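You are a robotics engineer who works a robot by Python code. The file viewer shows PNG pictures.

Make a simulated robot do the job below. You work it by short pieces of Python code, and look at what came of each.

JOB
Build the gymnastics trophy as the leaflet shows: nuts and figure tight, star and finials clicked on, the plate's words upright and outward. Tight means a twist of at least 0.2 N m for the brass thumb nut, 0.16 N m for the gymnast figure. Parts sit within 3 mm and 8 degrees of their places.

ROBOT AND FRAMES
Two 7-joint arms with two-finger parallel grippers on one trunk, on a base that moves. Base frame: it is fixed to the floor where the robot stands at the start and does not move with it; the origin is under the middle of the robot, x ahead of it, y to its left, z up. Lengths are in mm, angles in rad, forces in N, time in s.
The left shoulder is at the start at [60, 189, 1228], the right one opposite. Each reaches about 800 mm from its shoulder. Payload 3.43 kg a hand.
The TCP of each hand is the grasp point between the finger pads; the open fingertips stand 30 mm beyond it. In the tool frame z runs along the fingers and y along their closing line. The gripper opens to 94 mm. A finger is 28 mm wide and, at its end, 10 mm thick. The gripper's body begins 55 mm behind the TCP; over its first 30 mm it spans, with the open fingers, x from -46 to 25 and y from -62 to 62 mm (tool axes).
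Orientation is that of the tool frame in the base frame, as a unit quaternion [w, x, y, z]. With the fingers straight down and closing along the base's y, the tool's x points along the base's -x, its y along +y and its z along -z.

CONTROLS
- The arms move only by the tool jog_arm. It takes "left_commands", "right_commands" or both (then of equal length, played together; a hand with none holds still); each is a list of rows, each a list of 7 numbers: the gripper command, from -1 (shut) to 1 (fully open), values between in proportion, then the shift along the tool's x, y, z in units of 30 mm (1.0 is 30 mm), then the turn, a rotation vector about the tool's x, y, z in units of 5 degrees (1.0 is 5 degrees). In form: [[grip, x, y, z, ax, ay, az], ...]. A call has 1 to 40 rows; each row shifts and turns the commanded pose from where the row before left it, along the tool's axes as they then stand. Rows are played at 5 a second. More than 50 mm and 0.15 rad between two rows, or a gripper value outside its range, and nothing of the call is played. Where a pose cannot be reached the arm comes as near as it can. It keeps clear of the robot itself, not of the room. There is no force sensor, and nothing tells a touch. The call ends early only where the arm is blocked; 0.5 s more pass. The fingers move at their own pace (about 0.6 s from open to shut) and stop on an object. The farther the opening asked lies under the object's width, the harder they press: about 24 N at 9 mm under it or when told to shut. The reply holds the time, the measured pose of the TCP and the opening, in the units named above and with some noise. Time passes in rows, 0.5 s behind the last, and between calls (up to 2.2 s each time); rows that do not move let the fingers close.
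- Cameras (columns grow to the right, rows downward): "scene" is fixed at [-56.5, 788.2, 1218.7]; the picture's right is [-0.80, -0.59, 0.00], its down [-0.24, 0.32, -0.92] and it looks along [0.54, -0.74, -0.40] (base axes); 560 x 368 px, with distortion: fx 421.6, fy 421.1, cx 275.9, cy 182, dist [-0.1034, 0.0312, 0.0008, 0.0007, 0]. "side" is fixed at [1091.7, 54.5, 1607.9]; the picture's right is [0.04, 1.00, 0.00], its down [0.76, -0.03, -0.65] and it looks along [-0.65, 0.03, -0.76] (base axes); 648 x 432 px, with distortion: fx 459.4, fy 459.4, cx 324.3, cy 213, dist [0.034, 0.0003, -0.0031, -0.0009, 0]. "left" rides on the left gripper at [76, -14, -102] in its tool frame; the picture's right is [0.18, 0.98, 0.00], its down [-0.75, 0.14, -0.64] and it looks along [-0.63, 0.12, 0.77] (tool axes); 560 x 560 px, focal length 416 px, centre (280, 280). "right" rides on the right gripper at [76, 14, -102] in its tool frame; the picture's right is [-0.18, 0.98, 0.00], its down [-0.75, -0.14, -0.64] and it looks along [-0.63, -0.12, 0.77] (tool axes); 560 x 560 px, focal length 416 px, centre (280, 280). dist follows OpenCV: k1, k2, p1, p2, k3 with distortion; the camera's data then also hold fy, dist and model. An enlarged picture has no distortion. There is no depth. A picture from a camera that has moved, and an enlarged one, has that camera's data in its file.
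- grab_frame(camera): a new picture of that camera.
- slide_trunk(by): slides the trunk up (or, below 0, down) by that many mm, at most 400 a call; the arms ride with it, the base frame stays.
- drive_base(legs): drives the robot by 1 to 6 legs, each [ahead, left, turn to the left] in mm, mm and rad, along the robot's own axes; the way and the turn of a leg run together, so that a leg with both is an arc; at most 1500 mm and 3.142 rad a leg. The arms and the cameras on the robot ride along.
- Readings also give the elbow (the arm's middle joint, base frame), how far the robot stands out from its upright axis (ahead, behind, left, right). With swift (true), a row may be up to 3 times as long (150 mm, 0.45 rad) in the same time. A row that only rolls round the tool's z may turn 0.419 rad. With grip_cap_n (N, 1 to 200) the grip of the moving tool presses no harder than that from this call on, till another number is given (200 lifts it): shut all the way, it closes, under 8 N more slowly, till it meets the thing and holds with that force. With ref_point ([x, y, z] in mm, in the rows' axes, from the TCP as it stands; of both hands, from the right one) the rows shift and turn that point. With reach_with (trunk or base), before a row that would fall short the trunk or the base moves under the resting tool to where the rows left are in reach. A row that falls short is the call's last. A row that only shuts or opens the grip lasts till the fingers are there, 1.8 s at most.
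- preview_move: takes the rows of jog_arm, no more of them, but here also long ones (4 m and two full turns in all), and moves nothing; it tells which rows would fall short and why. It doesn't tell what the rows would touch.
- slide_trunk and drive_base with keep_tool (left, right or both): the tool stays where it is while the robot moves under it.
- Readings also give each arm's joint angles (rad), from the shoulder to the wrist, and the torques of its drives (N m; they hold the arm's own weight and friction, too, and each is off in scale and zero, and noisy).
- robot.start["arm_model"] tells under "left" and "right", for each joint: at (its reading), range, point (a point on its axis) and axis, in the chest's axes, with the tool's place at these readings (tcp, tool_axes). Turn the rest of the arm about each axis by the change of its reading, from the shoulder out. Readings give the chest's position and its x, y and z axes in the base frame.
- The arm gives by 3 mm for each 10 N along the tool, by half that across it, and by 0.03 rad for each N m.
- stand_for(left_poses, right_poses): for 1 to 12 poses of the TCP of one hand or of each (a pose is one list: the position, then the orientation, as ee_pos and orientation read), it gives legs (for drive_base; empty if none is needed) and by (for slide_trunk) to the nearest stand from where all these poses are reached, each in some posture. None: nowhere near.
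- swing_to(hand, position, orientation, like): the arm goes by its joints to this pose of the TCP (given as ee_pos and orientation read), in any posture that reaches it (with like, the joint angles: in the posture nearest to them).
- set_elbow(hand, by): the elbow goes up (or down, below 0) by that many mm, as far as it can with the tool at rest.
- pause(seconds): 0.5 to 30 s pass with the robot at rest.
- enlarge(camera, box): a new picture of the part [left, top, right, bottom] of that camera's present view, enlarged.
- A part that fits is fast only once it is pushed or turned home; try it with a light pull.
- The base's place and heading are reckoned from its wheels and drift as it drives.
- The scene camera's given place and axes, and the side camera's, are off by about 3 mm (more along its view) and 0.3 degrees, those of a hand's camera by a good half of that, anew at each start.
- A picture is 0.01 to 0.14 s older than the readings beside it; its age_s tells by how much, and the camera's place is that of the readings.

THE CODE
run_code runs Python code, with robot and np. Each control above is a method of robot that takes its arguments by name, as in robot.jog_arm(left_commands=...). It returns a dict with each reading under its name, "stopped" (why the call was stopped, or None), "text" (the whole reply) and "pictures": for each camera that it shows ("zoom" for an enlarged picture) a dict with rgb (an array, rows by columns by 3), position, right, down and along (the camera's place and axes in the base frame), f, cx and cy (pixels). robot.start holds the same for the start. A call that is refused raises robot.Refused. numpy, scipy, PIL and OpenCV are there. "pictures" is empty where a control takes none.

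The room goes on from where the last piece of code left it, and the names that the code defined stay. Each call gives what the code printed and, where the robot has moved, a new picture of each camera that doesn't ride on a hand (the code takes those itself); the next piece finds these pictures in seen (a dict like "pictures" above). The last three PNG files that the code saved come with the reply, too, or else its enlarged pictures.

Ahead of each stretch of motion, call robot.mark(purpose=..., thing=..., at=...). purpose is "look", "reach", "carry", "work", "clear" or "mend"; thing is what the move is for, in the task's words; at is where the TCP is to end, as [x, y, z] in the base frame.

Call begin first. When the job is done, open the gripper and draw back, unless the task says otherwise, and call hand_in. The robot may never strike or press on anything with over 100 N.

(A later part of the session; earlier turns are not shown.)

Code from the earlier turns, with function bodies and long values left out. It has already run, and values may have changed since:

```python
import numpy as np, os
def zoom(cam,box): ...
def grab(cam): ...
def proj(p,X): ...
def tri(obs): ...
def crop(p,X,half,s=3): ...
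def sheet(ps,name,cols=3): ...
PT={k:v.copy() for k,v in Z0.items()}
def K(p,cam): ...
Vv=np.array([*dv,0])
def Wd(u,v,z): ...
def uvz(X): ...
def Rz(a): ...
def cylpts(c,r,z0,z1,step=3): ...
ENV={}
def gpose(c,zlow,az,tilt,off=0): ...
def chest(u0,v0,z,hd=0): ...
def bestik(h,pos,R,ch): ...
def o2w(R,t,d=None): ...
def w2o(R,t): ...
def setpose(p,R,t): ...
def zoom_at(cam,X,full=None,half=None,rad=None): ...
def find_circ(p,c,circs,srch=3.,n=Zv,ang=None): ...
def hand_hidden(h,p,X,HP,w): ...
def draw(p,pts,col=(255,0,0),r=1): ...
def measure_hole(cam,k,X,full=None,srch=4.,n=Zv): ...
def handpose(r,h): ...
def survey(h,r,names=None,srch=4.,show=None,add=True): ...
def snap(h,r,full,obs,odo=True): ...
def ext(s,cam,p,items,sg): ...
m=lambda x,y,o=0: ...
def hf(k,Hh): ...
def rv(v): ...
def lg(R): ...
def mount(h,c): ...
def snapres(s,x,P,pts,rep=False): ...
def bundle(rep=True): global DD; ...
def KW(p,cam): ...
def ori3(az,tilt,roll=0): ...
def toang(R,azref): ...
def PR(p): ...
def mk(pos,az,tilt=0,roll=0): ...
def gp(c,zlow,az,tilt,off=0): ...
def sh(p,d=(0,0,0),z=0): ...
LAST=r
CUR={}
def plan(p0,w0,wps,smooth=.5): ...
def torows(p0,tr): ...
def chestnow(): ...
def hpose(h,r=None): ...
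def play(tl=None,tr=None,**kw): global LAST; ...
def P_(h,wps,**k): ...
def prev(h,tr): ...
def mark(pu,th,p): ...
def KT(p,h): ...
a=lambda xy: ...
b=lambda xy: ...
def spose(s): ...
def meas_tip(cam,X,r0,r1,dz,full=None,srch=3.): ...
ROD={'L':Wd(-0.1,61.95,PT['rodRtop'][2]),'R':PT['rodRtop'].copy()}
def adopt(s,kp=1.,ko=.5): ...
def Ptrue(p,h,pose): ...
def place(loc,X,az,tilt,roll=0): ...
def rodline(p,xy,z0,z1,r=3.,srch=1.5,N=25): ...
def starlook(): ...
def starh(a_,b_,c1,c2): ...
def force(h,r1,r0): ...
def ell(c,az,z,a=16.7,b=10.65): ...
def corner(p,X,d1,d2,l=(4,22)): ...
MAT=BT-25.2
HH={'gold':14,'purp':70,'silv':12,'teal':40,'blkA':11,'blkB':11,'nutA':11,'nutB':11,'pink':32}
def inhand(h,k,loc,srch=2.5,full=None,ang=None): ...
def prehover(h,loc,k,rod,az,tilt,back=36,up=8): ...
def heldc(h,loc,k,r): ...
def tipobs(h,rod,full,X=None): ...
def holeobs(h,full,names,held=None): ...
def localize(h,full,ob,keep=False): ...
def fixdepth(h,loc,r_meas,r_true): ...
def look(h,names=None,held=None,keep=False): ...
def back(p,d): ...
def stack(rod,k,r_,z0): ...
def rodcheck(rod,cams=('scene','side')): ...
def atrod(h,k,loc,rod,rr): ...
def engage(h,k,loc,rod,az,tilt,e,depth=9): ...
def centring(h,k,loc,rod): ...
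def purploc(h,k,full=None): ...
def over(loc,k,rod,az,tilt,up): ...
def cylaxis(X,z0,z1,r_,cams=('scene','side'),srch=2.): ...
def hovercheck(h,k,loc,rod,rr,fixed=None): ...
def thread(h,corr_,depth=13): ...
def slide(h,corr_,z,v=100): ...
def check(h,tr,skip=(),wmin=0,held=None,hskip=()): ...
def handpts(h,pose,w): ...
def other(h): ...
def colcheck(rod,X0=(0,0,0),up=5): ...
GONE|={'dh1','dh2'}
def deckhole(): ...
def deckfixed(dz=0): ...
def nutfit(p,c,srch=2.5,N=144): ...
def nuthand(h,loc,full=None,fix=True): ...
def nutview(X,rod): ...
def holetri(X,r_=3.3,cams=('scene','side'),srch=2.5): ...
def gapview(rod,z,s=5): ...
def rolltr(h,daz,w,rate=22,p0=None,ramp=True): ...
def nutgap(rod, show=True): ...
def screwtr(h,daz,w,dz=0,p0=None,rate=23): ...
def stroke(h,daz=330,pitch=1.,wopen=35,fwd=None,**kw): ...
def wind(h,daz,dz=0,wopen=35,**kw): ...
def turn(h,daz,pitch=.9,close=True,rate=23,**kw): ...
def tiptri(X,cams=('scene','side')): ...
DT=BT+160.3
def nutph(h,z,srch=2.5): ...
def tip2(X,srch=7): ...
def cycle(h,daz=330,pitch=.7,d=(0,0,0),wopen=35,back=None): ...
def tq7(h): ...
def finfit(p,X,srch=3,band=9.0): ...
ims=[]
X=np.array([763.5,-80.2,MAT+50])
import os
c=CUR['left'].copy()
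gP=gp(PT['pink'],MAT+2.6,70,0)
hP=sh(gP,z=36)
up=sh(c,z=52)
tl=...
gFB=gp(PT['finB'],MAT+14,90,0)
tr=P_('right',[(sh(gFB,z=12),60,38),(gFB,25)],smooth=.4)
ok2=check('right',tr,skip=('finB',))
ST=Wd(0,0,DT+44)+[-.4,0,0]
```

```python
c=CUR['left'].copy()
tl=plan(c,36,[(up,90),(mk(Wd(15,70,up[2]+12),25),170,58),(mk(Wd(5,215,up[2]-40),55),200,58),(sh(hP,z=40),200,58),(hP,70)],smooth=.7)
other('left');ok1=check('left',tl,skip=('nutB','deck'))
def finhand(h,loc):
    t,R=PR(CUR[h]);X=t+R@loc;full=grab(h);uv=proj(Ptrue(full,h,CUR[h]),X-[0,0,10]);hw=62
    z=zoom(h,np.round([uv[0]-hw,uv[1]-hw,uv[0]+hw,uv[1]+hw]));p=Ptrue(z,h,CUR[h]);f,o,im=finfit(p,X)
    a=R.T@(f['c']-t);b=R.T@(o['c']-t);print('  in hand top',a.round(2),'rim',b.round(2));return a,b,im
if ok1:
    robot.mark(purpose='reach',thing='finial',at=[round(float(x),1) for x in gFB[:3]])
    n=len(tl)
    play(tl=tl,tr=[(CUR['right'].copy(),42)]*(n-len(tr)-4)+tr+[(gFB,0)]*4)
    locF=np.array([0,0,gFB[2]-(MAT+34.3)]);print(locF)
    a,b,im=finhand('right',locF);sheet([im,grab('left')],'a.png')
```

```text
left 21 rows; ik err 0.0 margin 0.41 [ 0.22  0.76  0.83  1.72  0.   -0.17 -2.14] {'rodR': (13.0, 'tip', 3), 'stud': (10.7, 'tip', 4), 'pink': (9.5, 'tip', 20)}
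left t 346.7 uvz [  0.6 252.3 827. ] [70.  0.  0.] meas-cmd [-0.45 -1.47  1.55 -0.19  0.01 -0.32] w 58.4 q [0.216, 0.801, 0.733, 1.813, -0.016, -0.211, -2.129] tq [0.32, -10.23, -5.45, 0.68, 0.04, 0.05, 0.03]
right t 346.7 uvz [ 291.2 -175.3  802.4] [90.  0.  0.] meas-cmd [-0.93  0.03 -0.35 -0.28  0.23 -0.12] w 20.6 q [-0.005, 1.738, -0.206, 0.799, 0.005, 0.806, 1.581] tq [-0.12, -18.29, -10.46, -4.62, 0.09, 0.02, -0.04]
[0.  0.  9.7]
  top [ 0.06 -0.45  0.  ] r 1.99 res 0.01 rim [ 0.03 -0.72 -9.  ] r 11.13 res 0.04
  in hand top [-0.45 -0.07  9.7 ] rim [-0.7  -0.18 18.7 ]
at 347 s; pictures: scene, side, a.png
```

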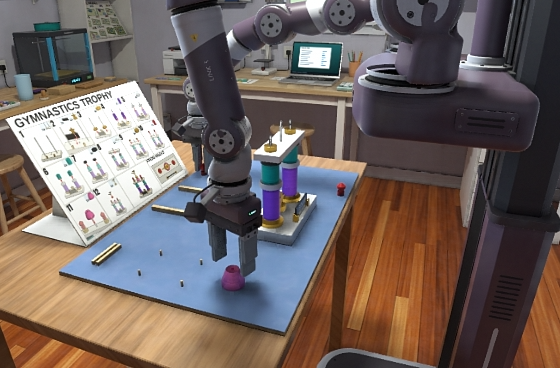

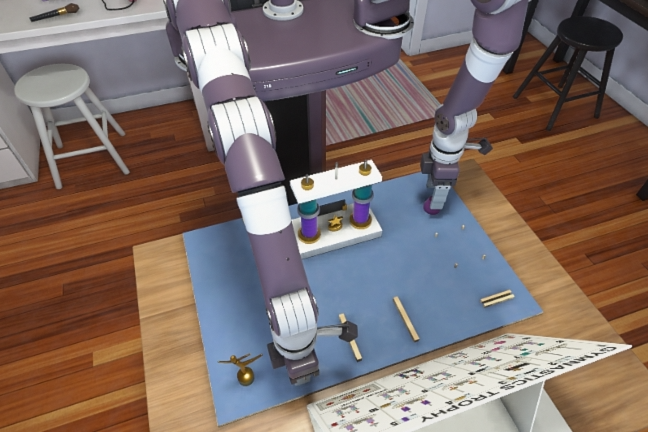

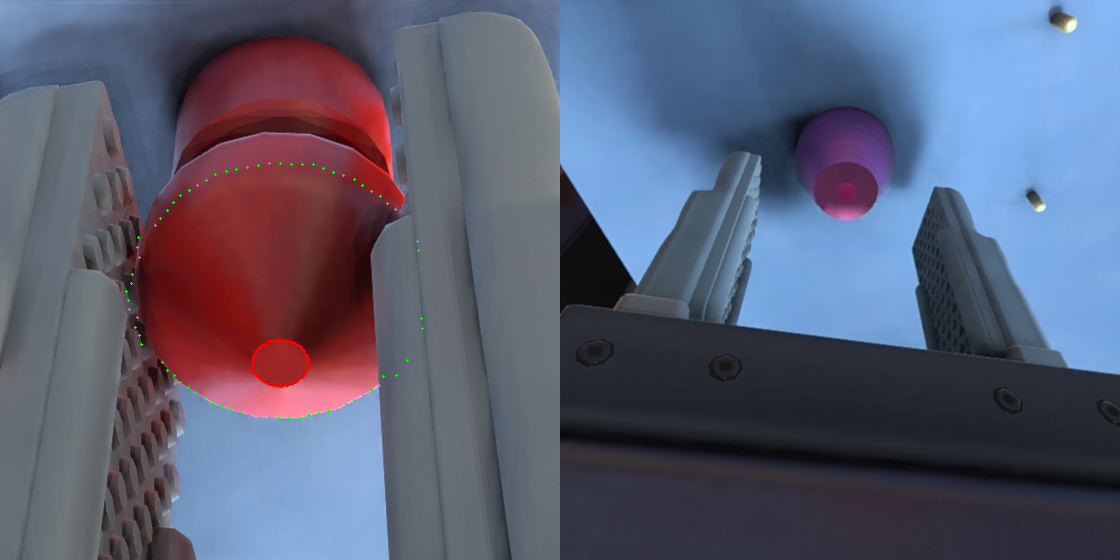

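```python
ROD['S']=ST.copy()
ims=[]
for cam in('scene','side'):
  for r_ in('L','R','S'):
    X=ROD[r_];p=crop(K(zoom_at(cam,X),cam),X-[0,0,4],35,7);q=draw(p,proj(p,ell(X,0,X[2],1.9,1.9))[::3]);q=draw(q,proj(p,ell(X,0,X[2]-1.6,3,3))[::3],(0,255,0));q=draw(q,proj(p,ell(X,0,X[2]-8,3,3))[::3],(0,255,255));ims.append(q)
sheet(ims,'a.png',3)
```

```text
at 347 s; pictures: a.png
```

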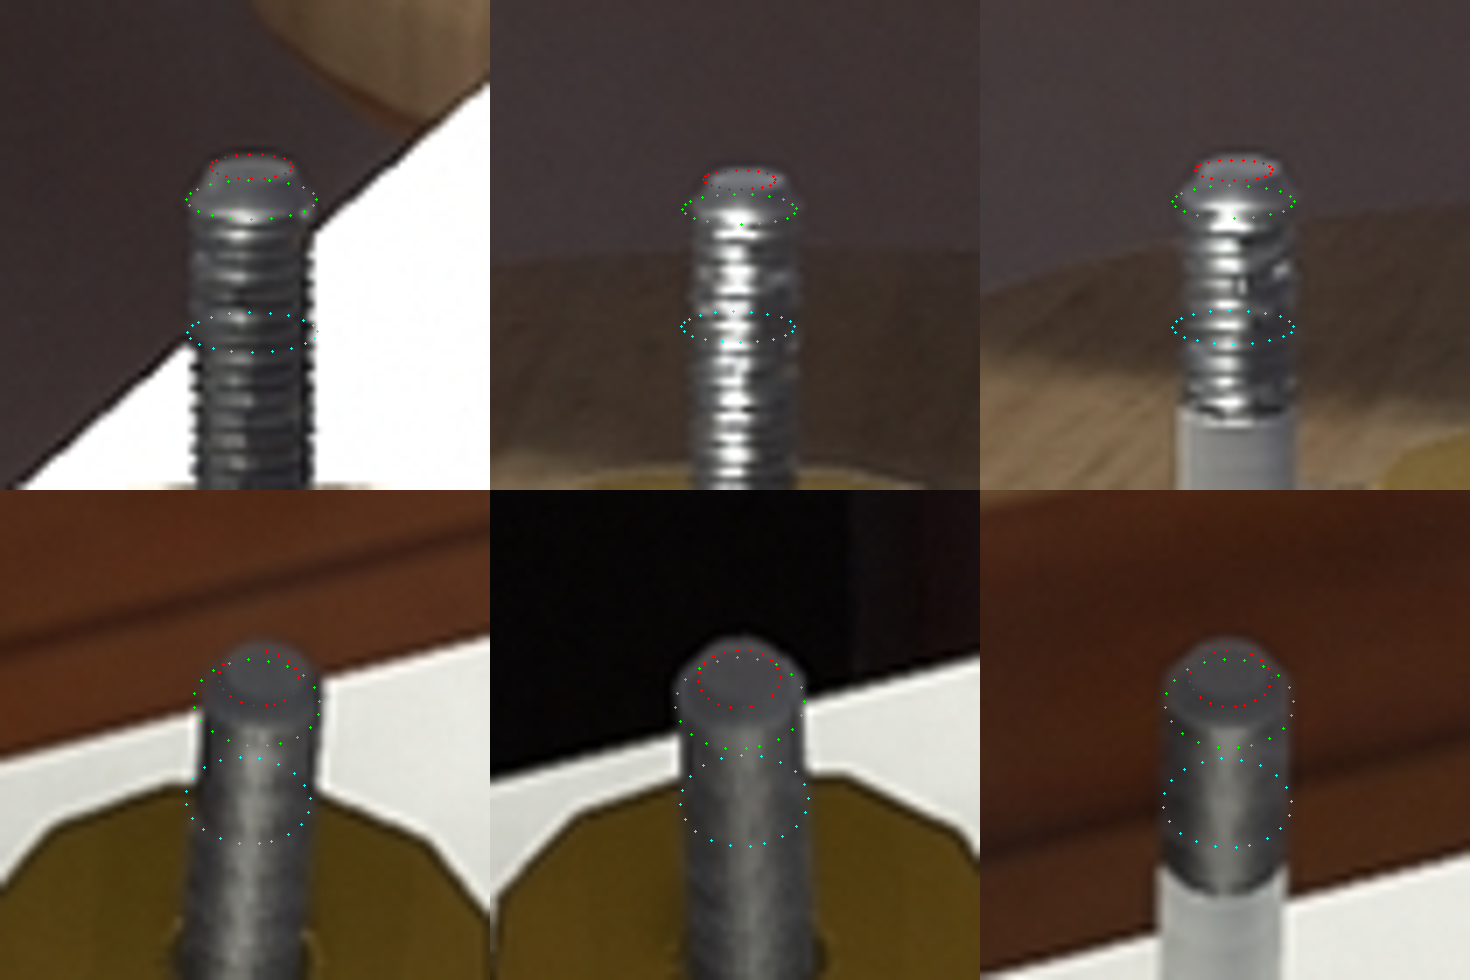

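```python
ROD['L']+=[-.25,.25,0];ROD['R']+=[-.4,.05,0];ROD['S']+=[-.3,-.05,.1]
locF=np.array([-.5,-.1,9.7])
hv=over(locF,'finB','L',135,0,5);print(uvz(hv[:3]))
c=CUR['right'].copy()
w1=sh(c,Vv*4,z=45);w2=mk(Wd(150,-60,hv[2]+5),110);w3=mk(Wd(50,40,hv[2]+32),130)
t=P_('right',[(w1,120),(w2,220),(w3,200),(sh(hv,z=22),150),(sh(hv,z=10),60),(hv,24)],smooth=.7)
other('right')
ok=check('right',t,skip=('finB',),wmin=21,held=heldc('right',locF,'finB',11))
pv=robot.preview_move(right_commands=torows(CUR['right'],t));print(pv['text'])
def finview(h,loc,rod):
    tt,R=PR(CUR[h]);X=tt+R@loc;ims=[]
    for cam in('scene','side'):
        p=crop(K(zoom_at(cam,X-[0,0,30]),cam),X-[0,0,30],70,4)
        for dz,r_ in((34.3,9),(24,9),(9,11),(0,2)): p=draw(p,proj(p,ell(X,0,X[2]-dz,r_,r_))[::2],(0,255,255))
        ims.append(draw(p,proj(p,ell(ROD[rod],0,ROD[rod][2]-1.6,3,3))[::3],(0,255,0)))
    return ims
if ok:
    mark('carry','finial',hv);play(tr=t);GONE.add('finB');ENV.pop('finB')
    a,b,im=finhand('right',locF);sheet(finview('right',locF,'L')+[im],'a.png')
```

```text
[  -0.84701386   63.08808838 1023.28055319]
right 20 rows; ik err 0.0 margin 0.12 [-0.78  0.49  0.23  1.99  0.    0.42  1.57] {'fig': (11.2, 'box', 0), 'held-rodL': (4.7, 19), 'rodL': (20.1, 'tip', 19)}
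every row is in reach
right t 351.0 uvz [  -0.8   63.1 1023.3] [135.   0.   0.] meas-cmd [-1.87  1.03  0.12  0.01 -0.25  0.06] w 20.6 q [-0.785, 0.585, 0.049, 2.11, -0.014, 0.398, 1.588] tq [-0.34, -11.89, -7.69, -2.94, 0.08, -0.03, -0.02]
  top [-0.02  0.05  0.  ] r 1.98 res 0.01 rim [ 0.09 -0.17 -9.  ] r 11.13 res 0.04
  in hand top [-0.46 -0.07  9.7 ] rim [-0.66 -0.21 18.7 ]
at 351 s; pictures: scene, side, a.png
```

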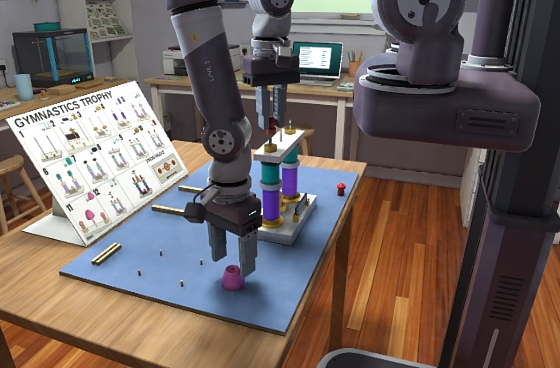

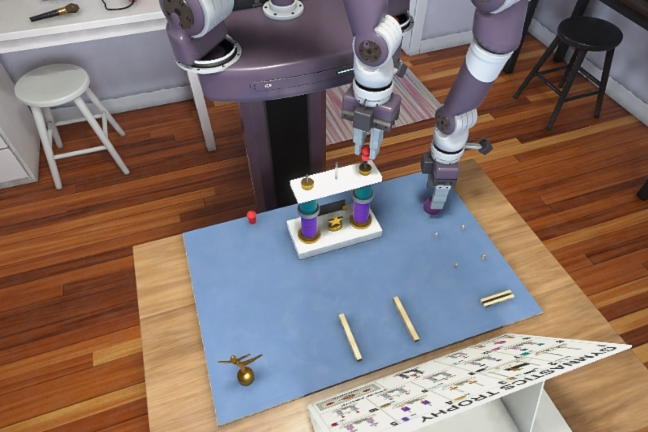

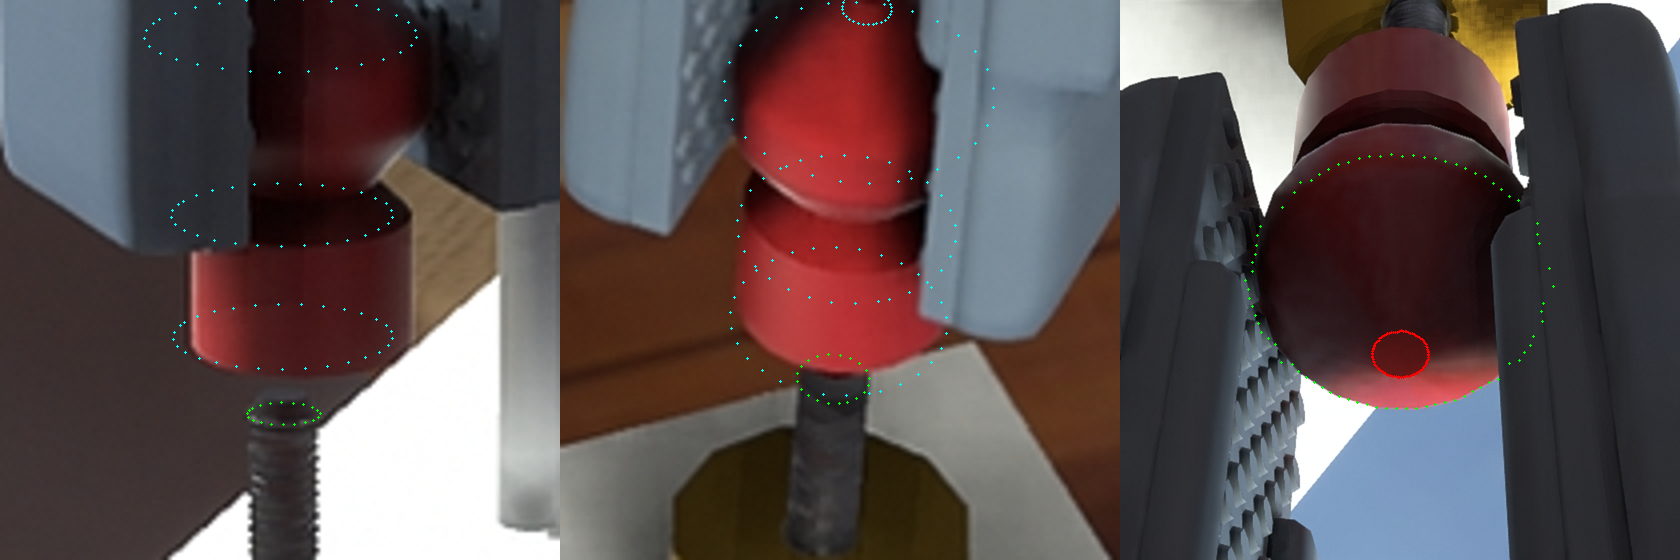

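```python
r0=LAST
c=sh(CUR['right'],[1.8,-.45,0])
mark('carry','finial',sh(c,z=-9))
play(tr=P_('right',[(sh(c,z=-1.5),8),(sh(c,z=-9),16)],smooth=.3))
print(force('right',LAST,r0))
CUR['right'][:3]+=[-1.8,.45,0]
a,b,im=finhand('right',locF);sheet(finview('right',locF,'L')+[im],'a.png')
```

```text
right t 352.4 uvz [   0.7   62.1 1014.3] [135.   0.   0.] meas-cmd [-1.57  1.96  0.72  0.01 -0.25  0.06] w 20.6 q [-0.778, 0.604, 0.058, 2.101, -0.014, 0.377, 1.583] tq [-0.19, -12.34, -7.58, -2.68, 0.13, -0.1, -0.02]
[ 0.1  0.  -0.2]
  top [-0.02  0.05  0.  ] r 1.98 res 0.01 rim [ 0.11 -0.15 -9.  ] r 11.12 res 0.05
  in hand top [-0.46 -0.07  9.7 ] rim [-0.66 -0.18 18.7 ]
at 352 s; pictures: scene, side, a.png
```

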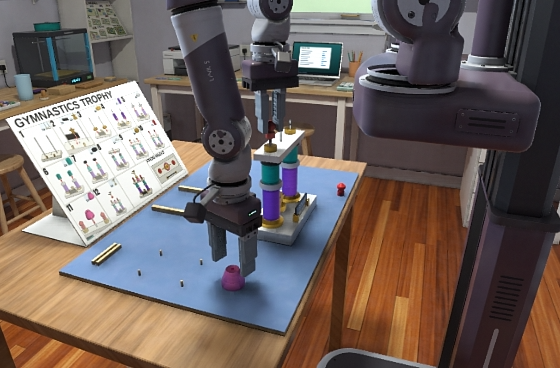

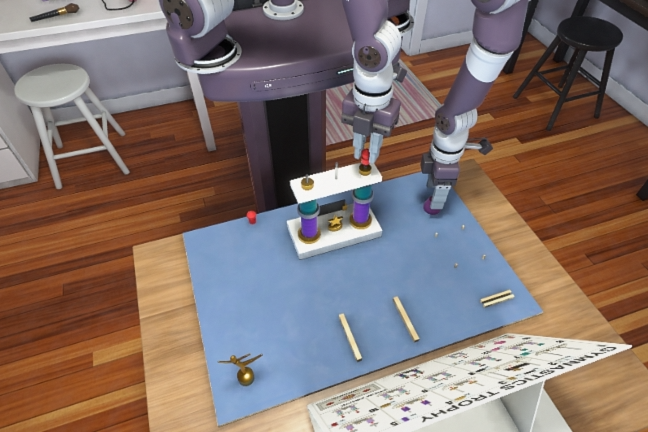

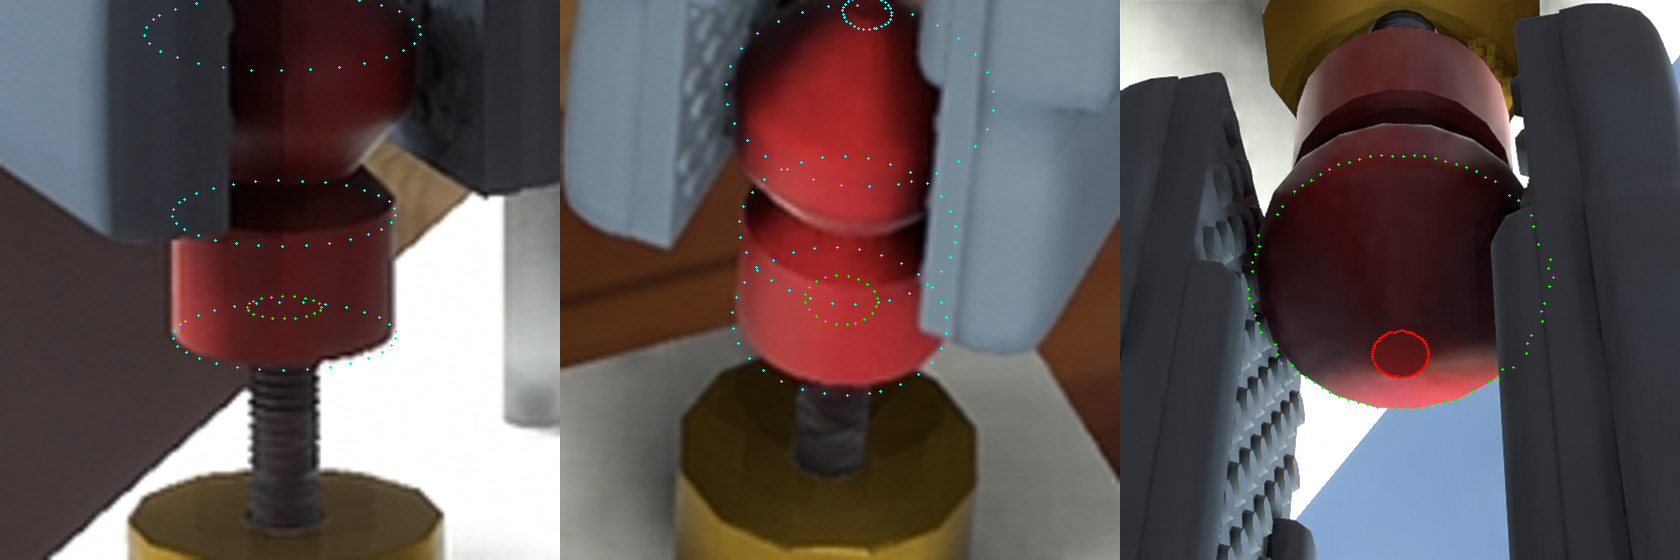

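```python
r0=LAST;c=CUR['right'].copy();zF0=c[2]
mark('work','finial',sh(c,z=-11))
play(tr=P_('right',[(sh(c,z=-11),14)],smooth=.3))
print(force('right',LAST,r0))
def finview2(rod,extra=None):
    X=ROD[rod];ims=[]
    for cam in('scene','side'):
        p=crop(K(zoom_at(cam,X-[0,0,3]),cam),X-[0,0,3],70,4)
        for dz,col in((0,(0,255,0)),(5,(0,255,255)),(10,(255,255,0)),(15,(255,255,255))): p=draw(p,proj(p,ell(X,0,X[2]-dz,9,9))[::2],col)
        ims.append(p)
    return ims
a,b,im=finhand('right',locF);sheet(finview2('L')+[im],'a.png')
```

```text
right t 353.7 uvz [  -0.8   63.1 1003.3] [135.   0.   0.] meas-cmd [ 0.72  0.71  5.02  0.01 -0.25  0.06] w 20.6 q [-0.778, 0.623, 0.066, 2.091, -0.014, 0.361, 1.583] tq [-0.55, -7.36, -5.03, -2.18, 0.25, -0.53, -0.01]
[-0.1 -2.8 14.4]
  top [-0.01  0.03  0.  ] r 1.98 res 0.01 rim [ 0.09 -0.16 -9.  ] r 11.12 res 0.06
  in hand top [-0.47 -0.08  9.7 ] rim [-0.65 -0.2  18.7 ]
at 354 s; pictures: scene, side, a.png
```

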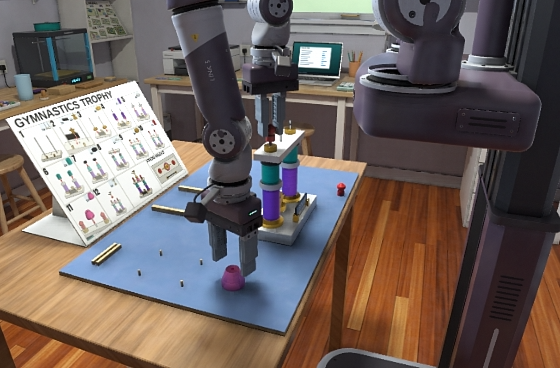

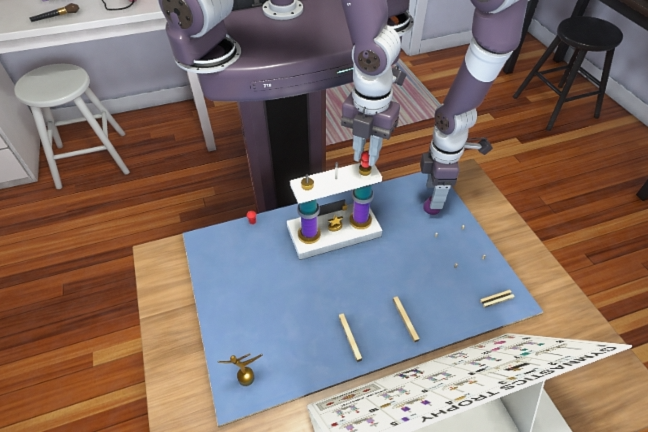

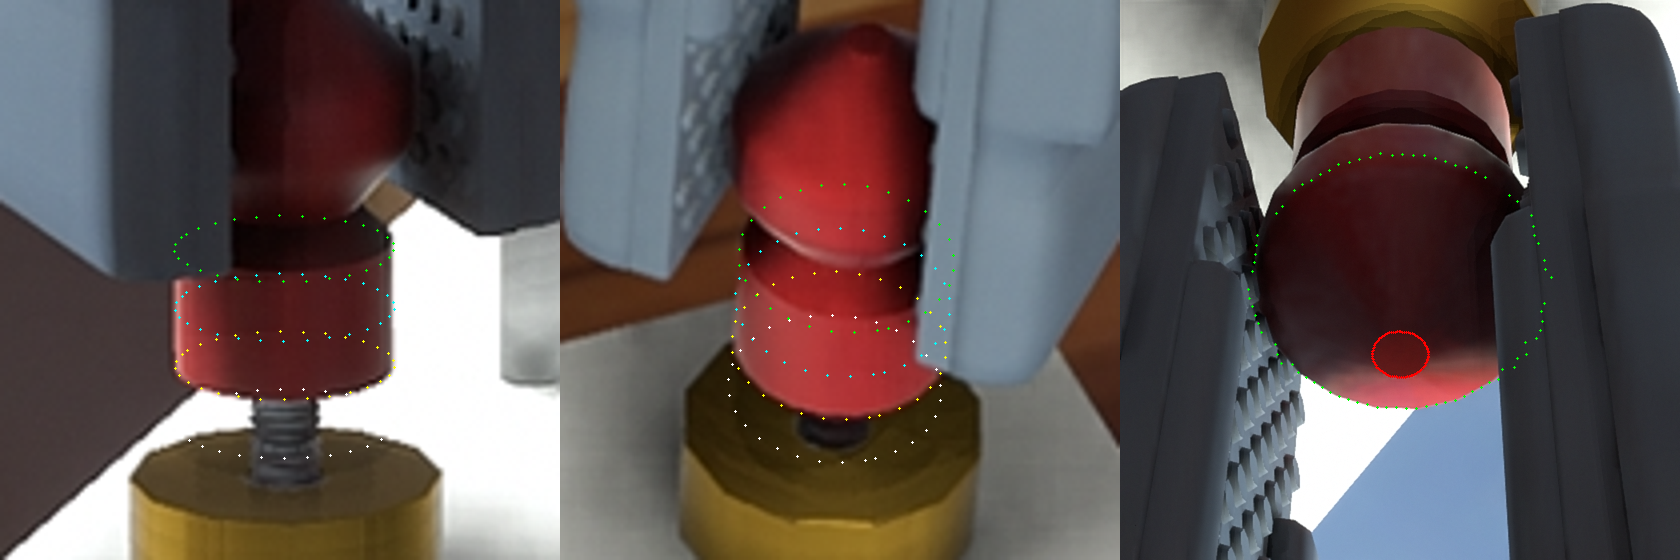

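```python
c=CUR['right'].copy()
mark('work','finial',sh(c,z=-4.5))
play(tr=P_('right',[(sh(c,z=-4.5),12)],smooth=.3))
print(force('right',LAST,r0))
a,b,im=finhand('right',locF);sheet(finview2('L')+[im],'a.png')
```

```text
right t 354.6 uvz [ -0.8  63.1 998.8] [135.   0.   0.] meas-cmd [ 0.82  0.61  9.32  0.01 -0.22 -0.06] w 20.7 q [-0.777, 0.623, 0.068, 2.091, -0.016, 0.358, 1.581] tq [-0.42, -4.13, -2.15, -1.19, 0.03, -0.75, 0.06]
[-1.9 -3.  25.5]
  top [ 0.12 -0.01  0.  ] r 1.98 res 0.01 rim [ 0.19 -0.16 -9.  ] r 11.09 res 0.06
  in hand top [-0.61 -0.05  9.7 ] rim [-0.74 -0.15 18.7 ]
at 355 s; pictures: scene, side, a.png
```

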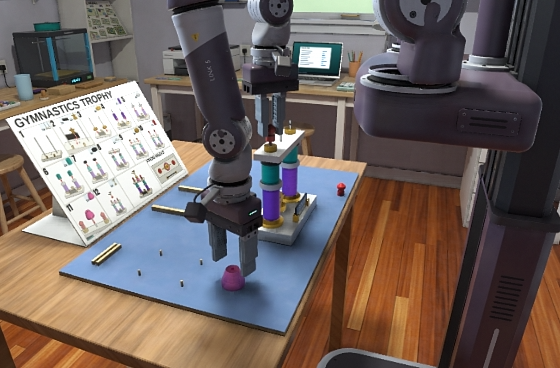

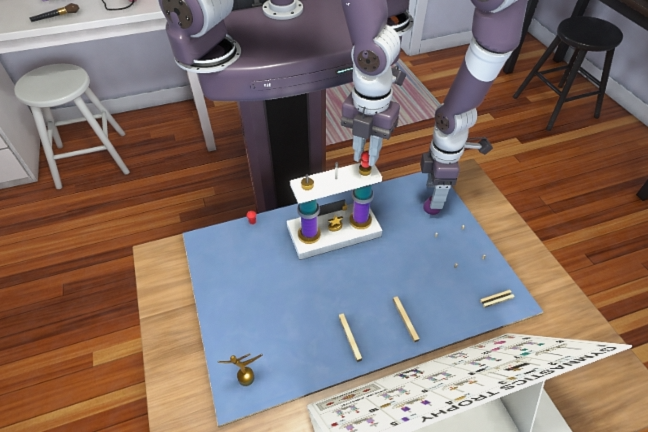

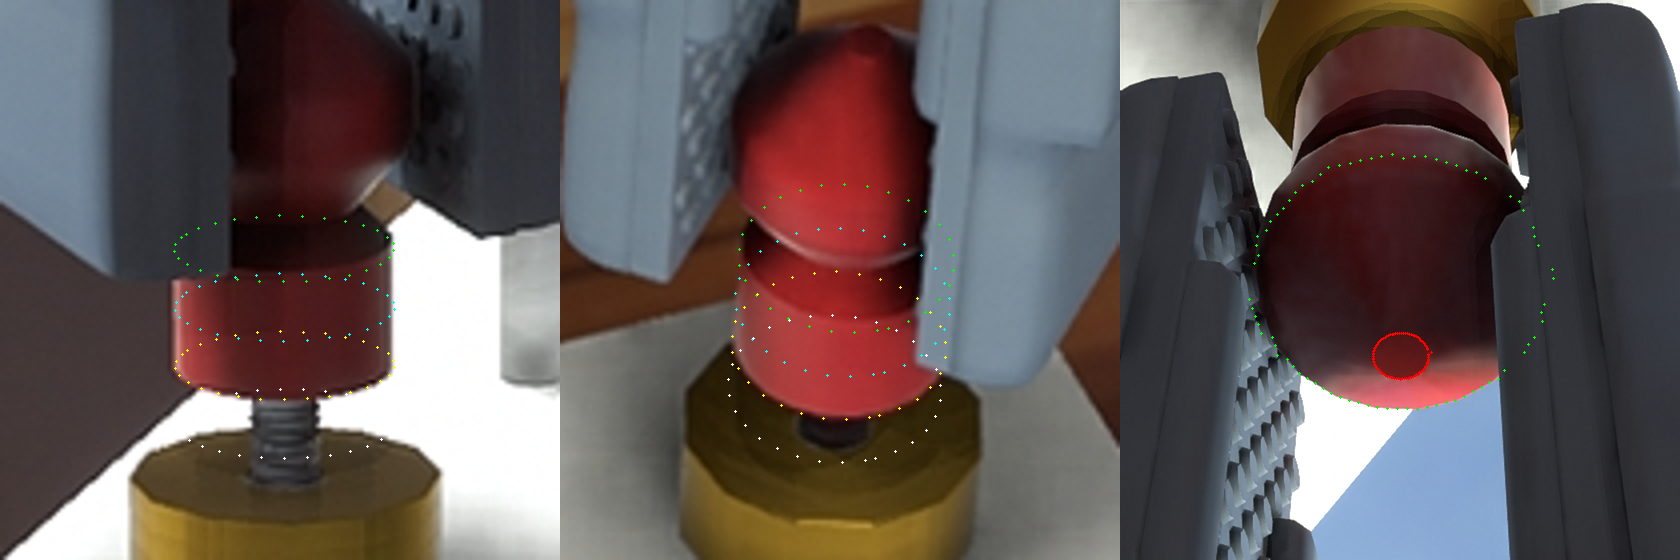

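View /workdir/runs/start0/leafrect.png

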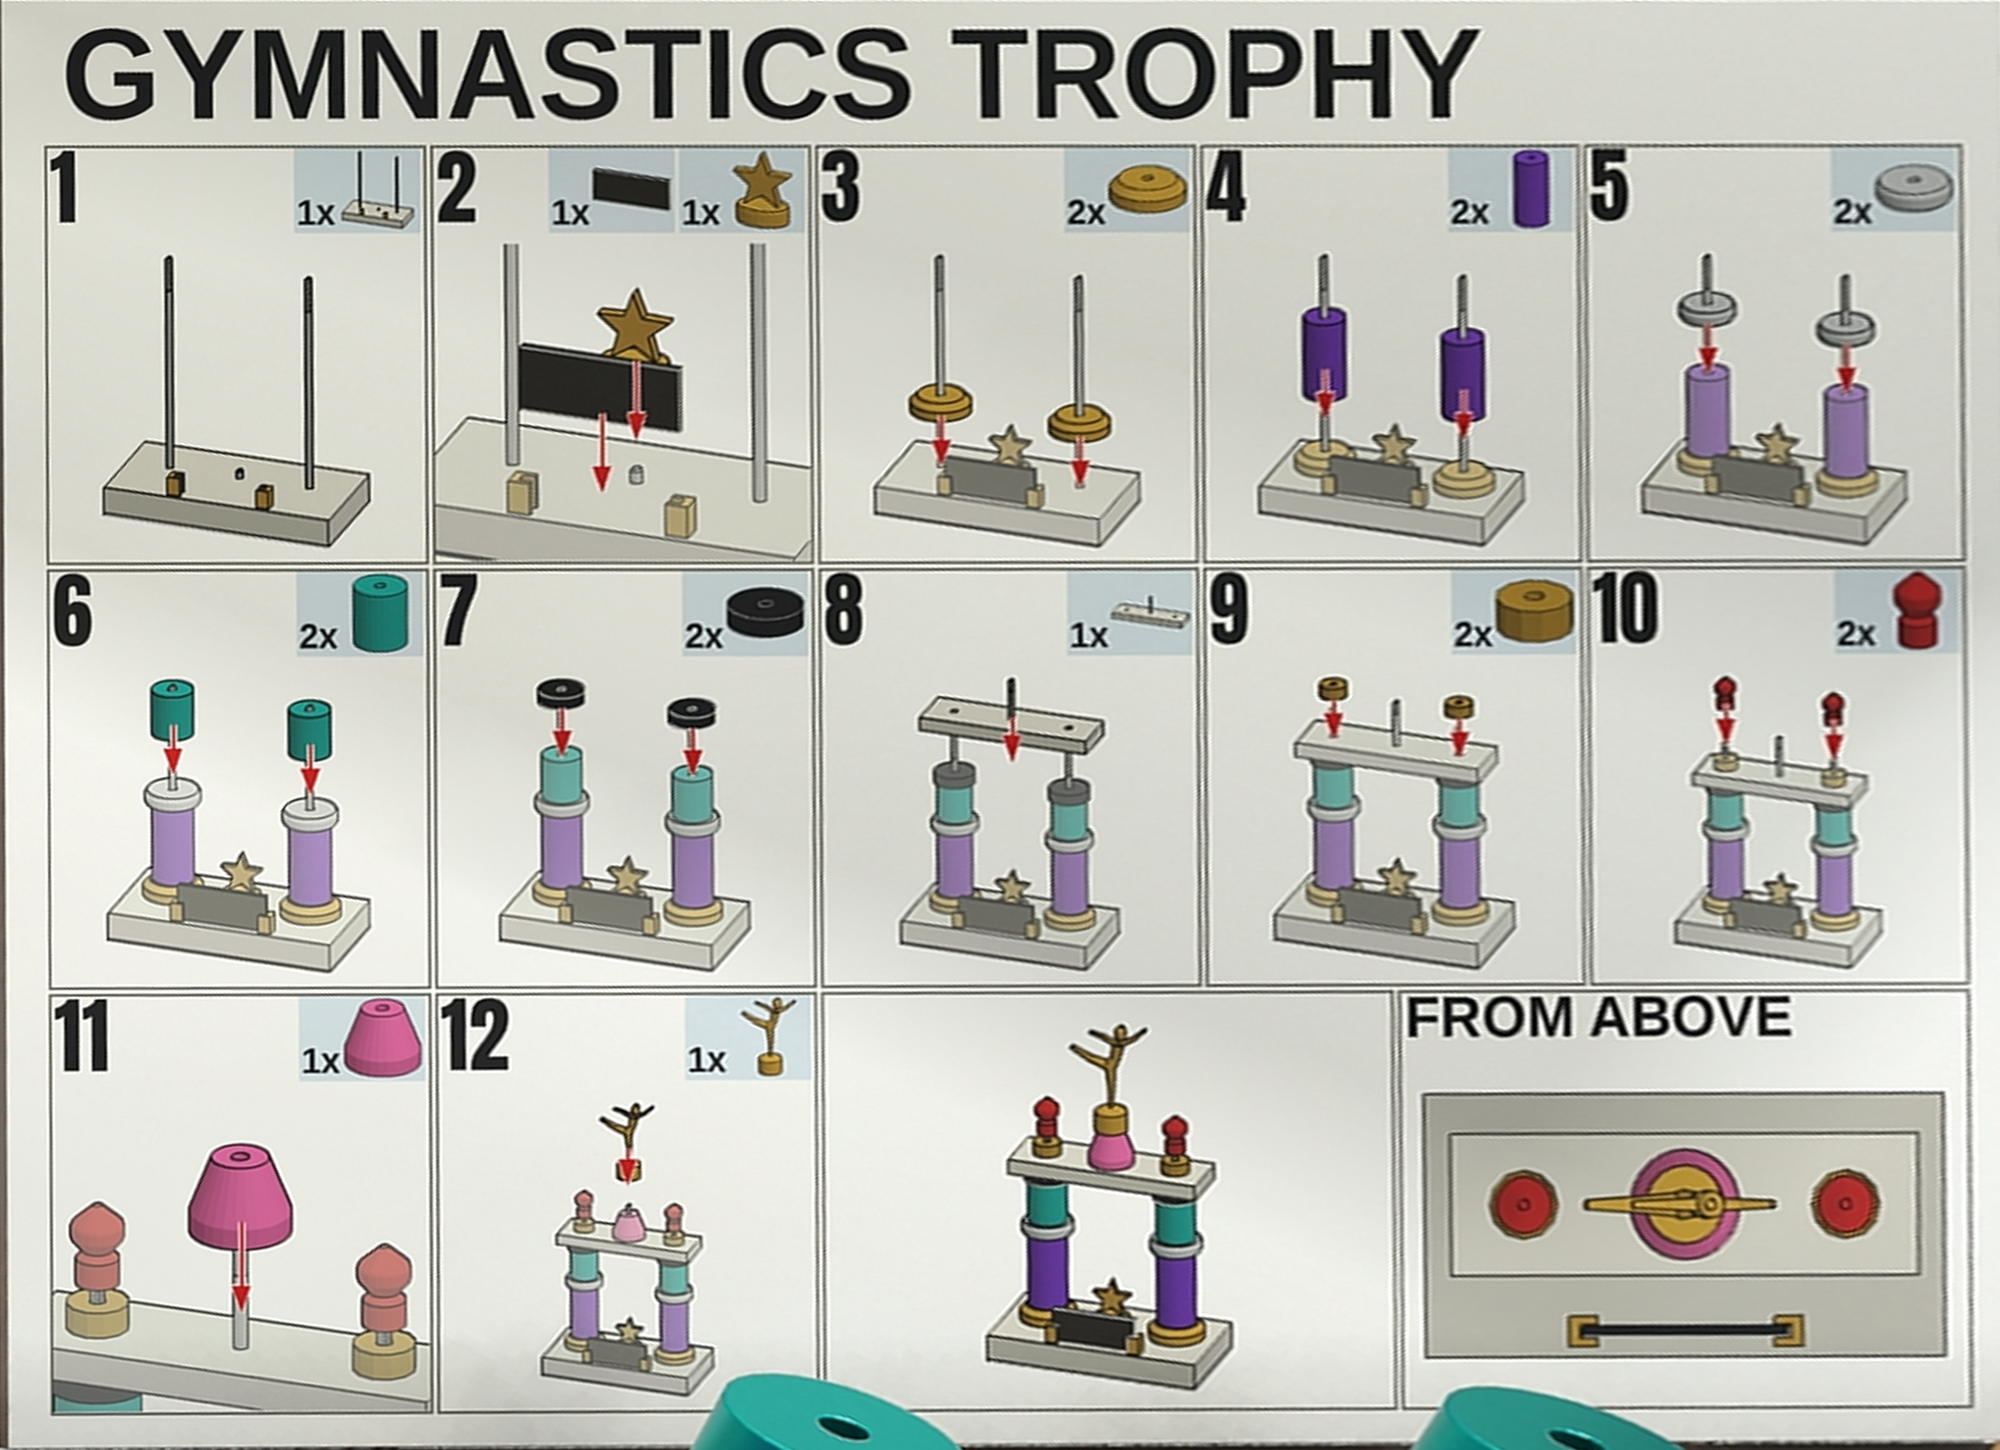

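```python
c=CUR['right'].copy();s_=sh(c,z=8.5)
mark('work','finial',sh(s_,z=5))
play(tr=P_('right',[(s_,25)],smooth=.25))
r1=LAST
play(tr=[(s_,0),(s_,0)]+plan(s_,0,[(sh(s_,z=5),10)],smooth=.25),grip_cap_n=1)
print(force('right',LAST,r0))
a,b,im=finhand('right',locF+[0,0,3]);sheet(finview2('L')+[im],'a.png')
```

```text
right t 355.4 uvz [  -0.8   63.1 1007.3] [135.   0.   0.] meas-cmd [ 0.82  0.71  0.72  0.01 -0.25  0.06] w 20.6 q [-0.778, 0.618, 0.07, 2.094, -0.017, 0.358, 1.585] tq [-0.61, -12.65, -7.48, -2.97, 0.11, -0.36, 0.02]
right t 356.7 uvz [  -0.8   63.1 1012.3] [135.   0.   0.] meas-cmd [ 1.13  0.81 -1.08  0.01 -0.06  0.22] w 21.9 q [-0.775, 0.613, 0.066, 2.094, -0.005, 0.372, 1.567] tq [-0.03, -13.08, -8.6, -3.65, -0.05, -0.01, 0.01]
[-1.2  0.4 -3.4]
  top [-0.37  0.14  0.  ] r 1.99 res 0.01 rim [-0.23  0.09 -9.  ] r 11.08 res 0.04
  in hand top [-0.11 -0.15 12.7 ] rim [-0.26 -0.13 21.7 ]
at 357 s; pictures: scene, side, a.png
```

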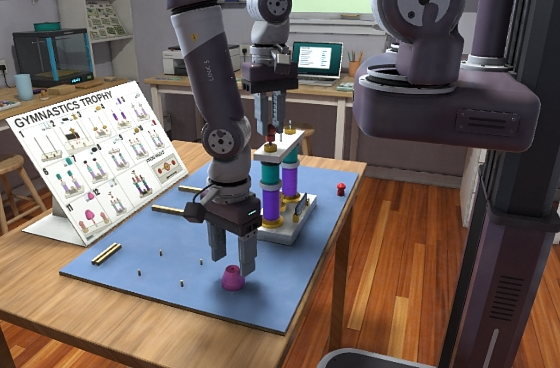

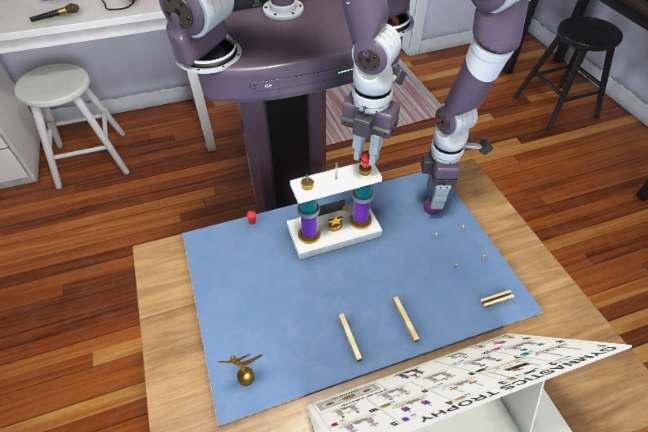

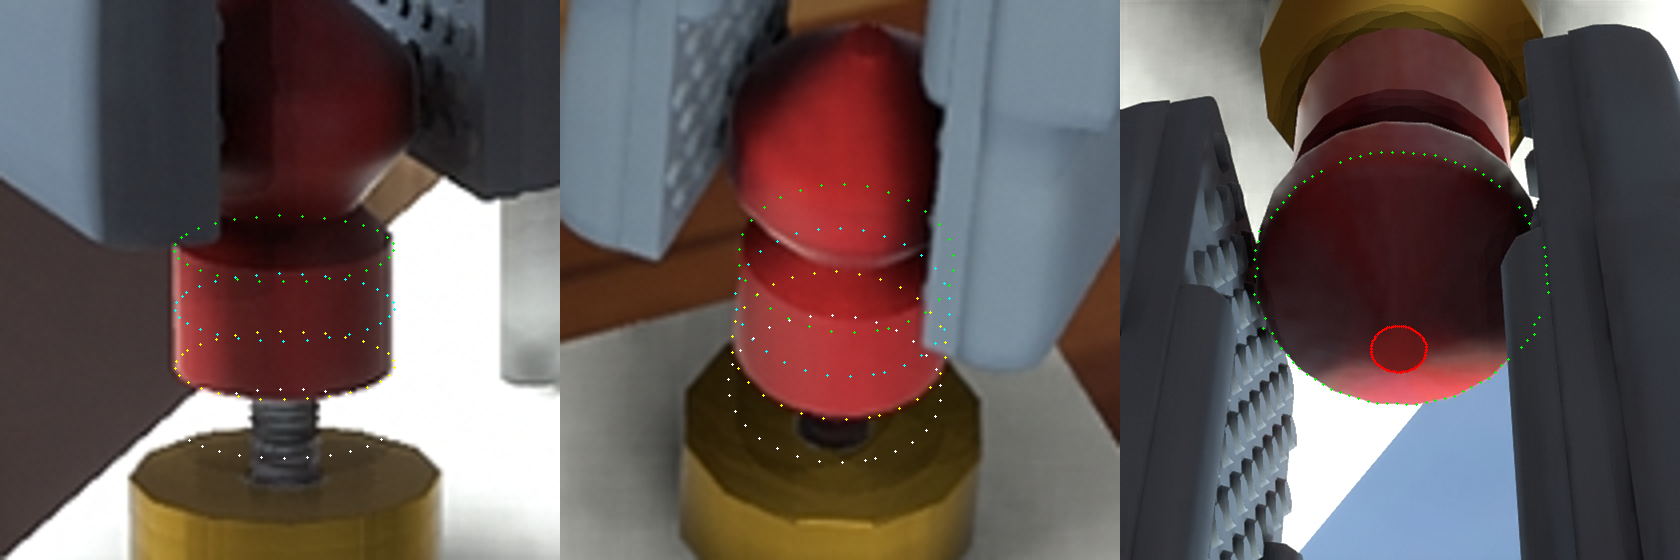

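```python
ENV['finL']=cylpts(ROD['L'],11,ROD['L'][2]-10,ROD['L'][2]+24.5)
# second finial from the fixed cameras
obs=[]
for cam in('scene','side'):
    X=PT['finA']+[0,0,.3];p=K(zoom_at(cam,X),cam);c_,s_=find_circ(p,X,[(2,0),(11,-9)],3);obs.append((p,proj(p,c_)))
print('finA tri',(tri(obs)[0]-PT['finA']).round(2),tri(obs)[1])
eL=look('left',['pink'])
c=CUR['right'].copy()
gFA=gp(PT['finA'],MAT+14,100,0);hA=sh(gFA,z=26)
up=sh(c,z=34)
tr=[(c,34),(c,34)]+plan(c,34,[(up,90),(mk(Wd(-45,-60,up[2]+5),120),200,38),(mk(Wd(-95,-165,up[2]-50),105),200),(sh(hA,z=40),200),(hA,70)],smooth=.7)
other('right');ok2=check('right',tr,skip=('nutA',))
print(robot.preview_move(right_commands=torows(CUR['right'],tr))['text'])
```

```text
finA tri [ 0.2  -0.23  0.55] [0.01, 0.01]
   pink d [1.5  0.83] r 3.72 res 0.01 sc 3.3 True
left dx [0.0001 0.002  0.0009] [ 0.07 -0.16 -2.06] cam [-0.63  0.73 -0.3 ] err [0.04]
 err left [-1.47 -0.13  1.9  -0.08 -0.12 -0.24]
right 21 rows; ik err 0.0 margin 0.18 [-0.06  0.66  1.1   1.89  0.   -0.5   1.46] {'finL': (5.4, 'tip', 4), 'finA': (9.5, 'tip', 20)}
right hand would fall short: row 14, 15, 16, 17, 18 (row 14: the arm would meet the robot's body; short by 32.0 mm and 0.035 rad; another posture of the arm reaches the last pose; with reach_with the robot looks for a place from which the rows are in reach)
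at 357 s; pictures: scene, side, 1153_zoom.png, 1155_zoom.png, 1157_zoom.png
```

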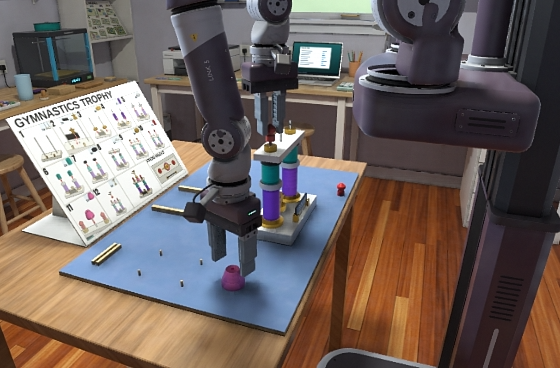

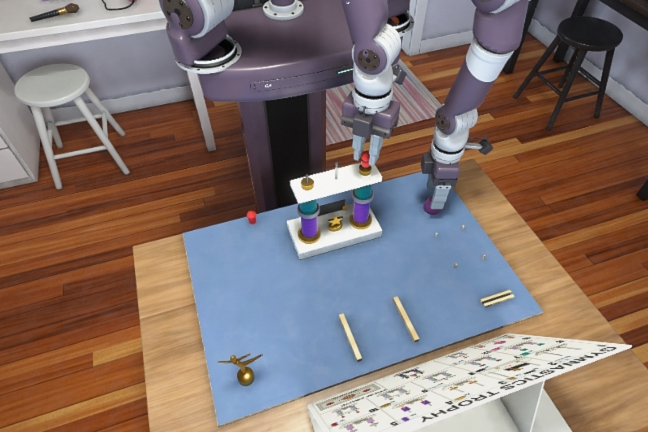

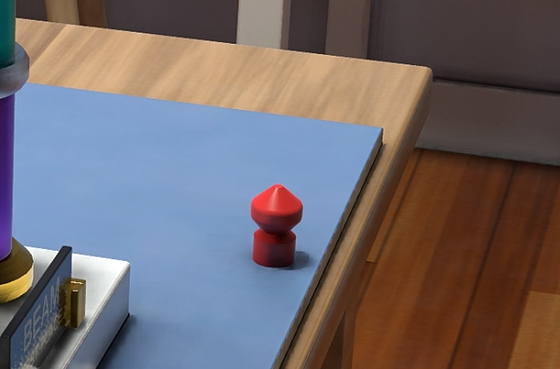

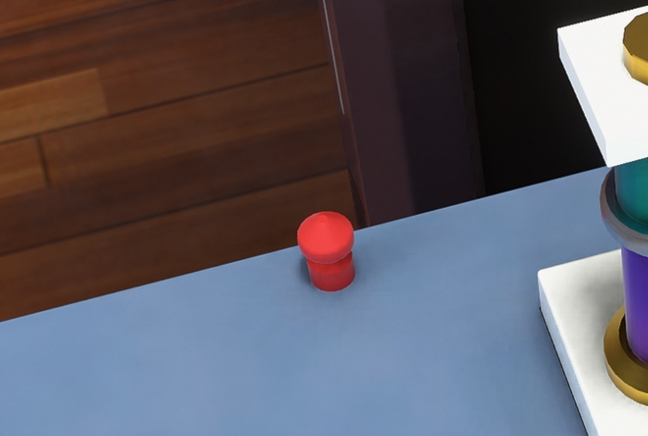

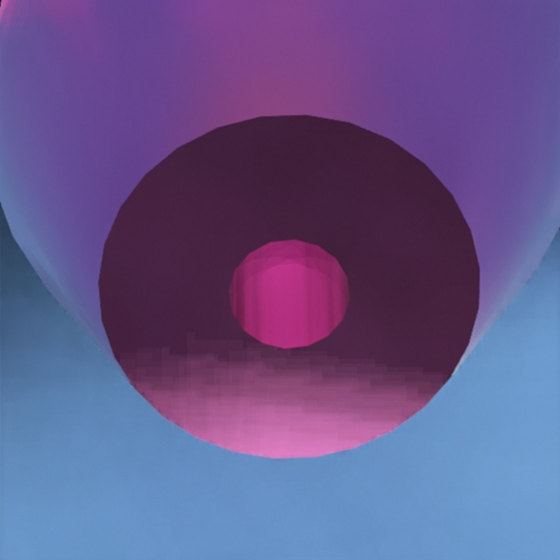

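```python
def pv(h,t,p0=None):
    r=robot.preview_move(**{h+'_commands':torows(CUR[h] if p0 is None else p0,t)});return r['text']
for az in(100,70):
  gFA=gp(PT['finA']+[.1,-.1,0],MAT+14,az,0);hA=sh(gFA,z=26)
  for uu in(-20,-50):
    tr=[(c,34),(c,34)]+plan(c,34,[(up,90),(mk(Wd(-5,-125,up[2]+5),az+15),200,38),(mk(Wd(uu,-180,930),az+5),200),(mk(Wd(-85,-175,hA[2]+30),az),200),(sh(hA,z=10),120),(hA,60)],smooth=.7)
    print(az,uu,check('right',tr,skip=('nutA',)),pv('right',tr+plan(hA,38,[(gFA,40)])))
```

```text
right 21 rows; ik err 0.0 margin 0.34 [-0.05  0.66  1.1   1.89  0.   -0.51  1.46] {'finL': (5.5, 'tip', 4), 'finA': (9.5, 'tip', 20)}
100 -20 True every row is in reach
right 20 rows; ik err 0.0 margin 0.33 [-0.05  0.66  1.1   1.89  0.   -0.5   1.46] {'finL': (5.3, 'tip', 4), 'finA': (9.5, 'tip', 19)}
100 -50 True every row is in reach
right 22 rows; ik err 0.0 margin 0.19 [-0.05  0.64  1.12  1.88  0.   -0.5   1.98] {'finL': (5.5, 'tip', 4), 'deck': (6.5, 'cam', 19)}
70 -20 True every row is in reach
right 22 rows; ik err 0.0 margin 0.33 [-0.05  0.66  1.1   1.89  0.   -0.5   1.98] {'finL': (5.6, 'tip', 4), 'deck': (6.7, 'cam', 19)}
70 -50 True every row is in reach
at 357 s; pictures: scene, side
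```

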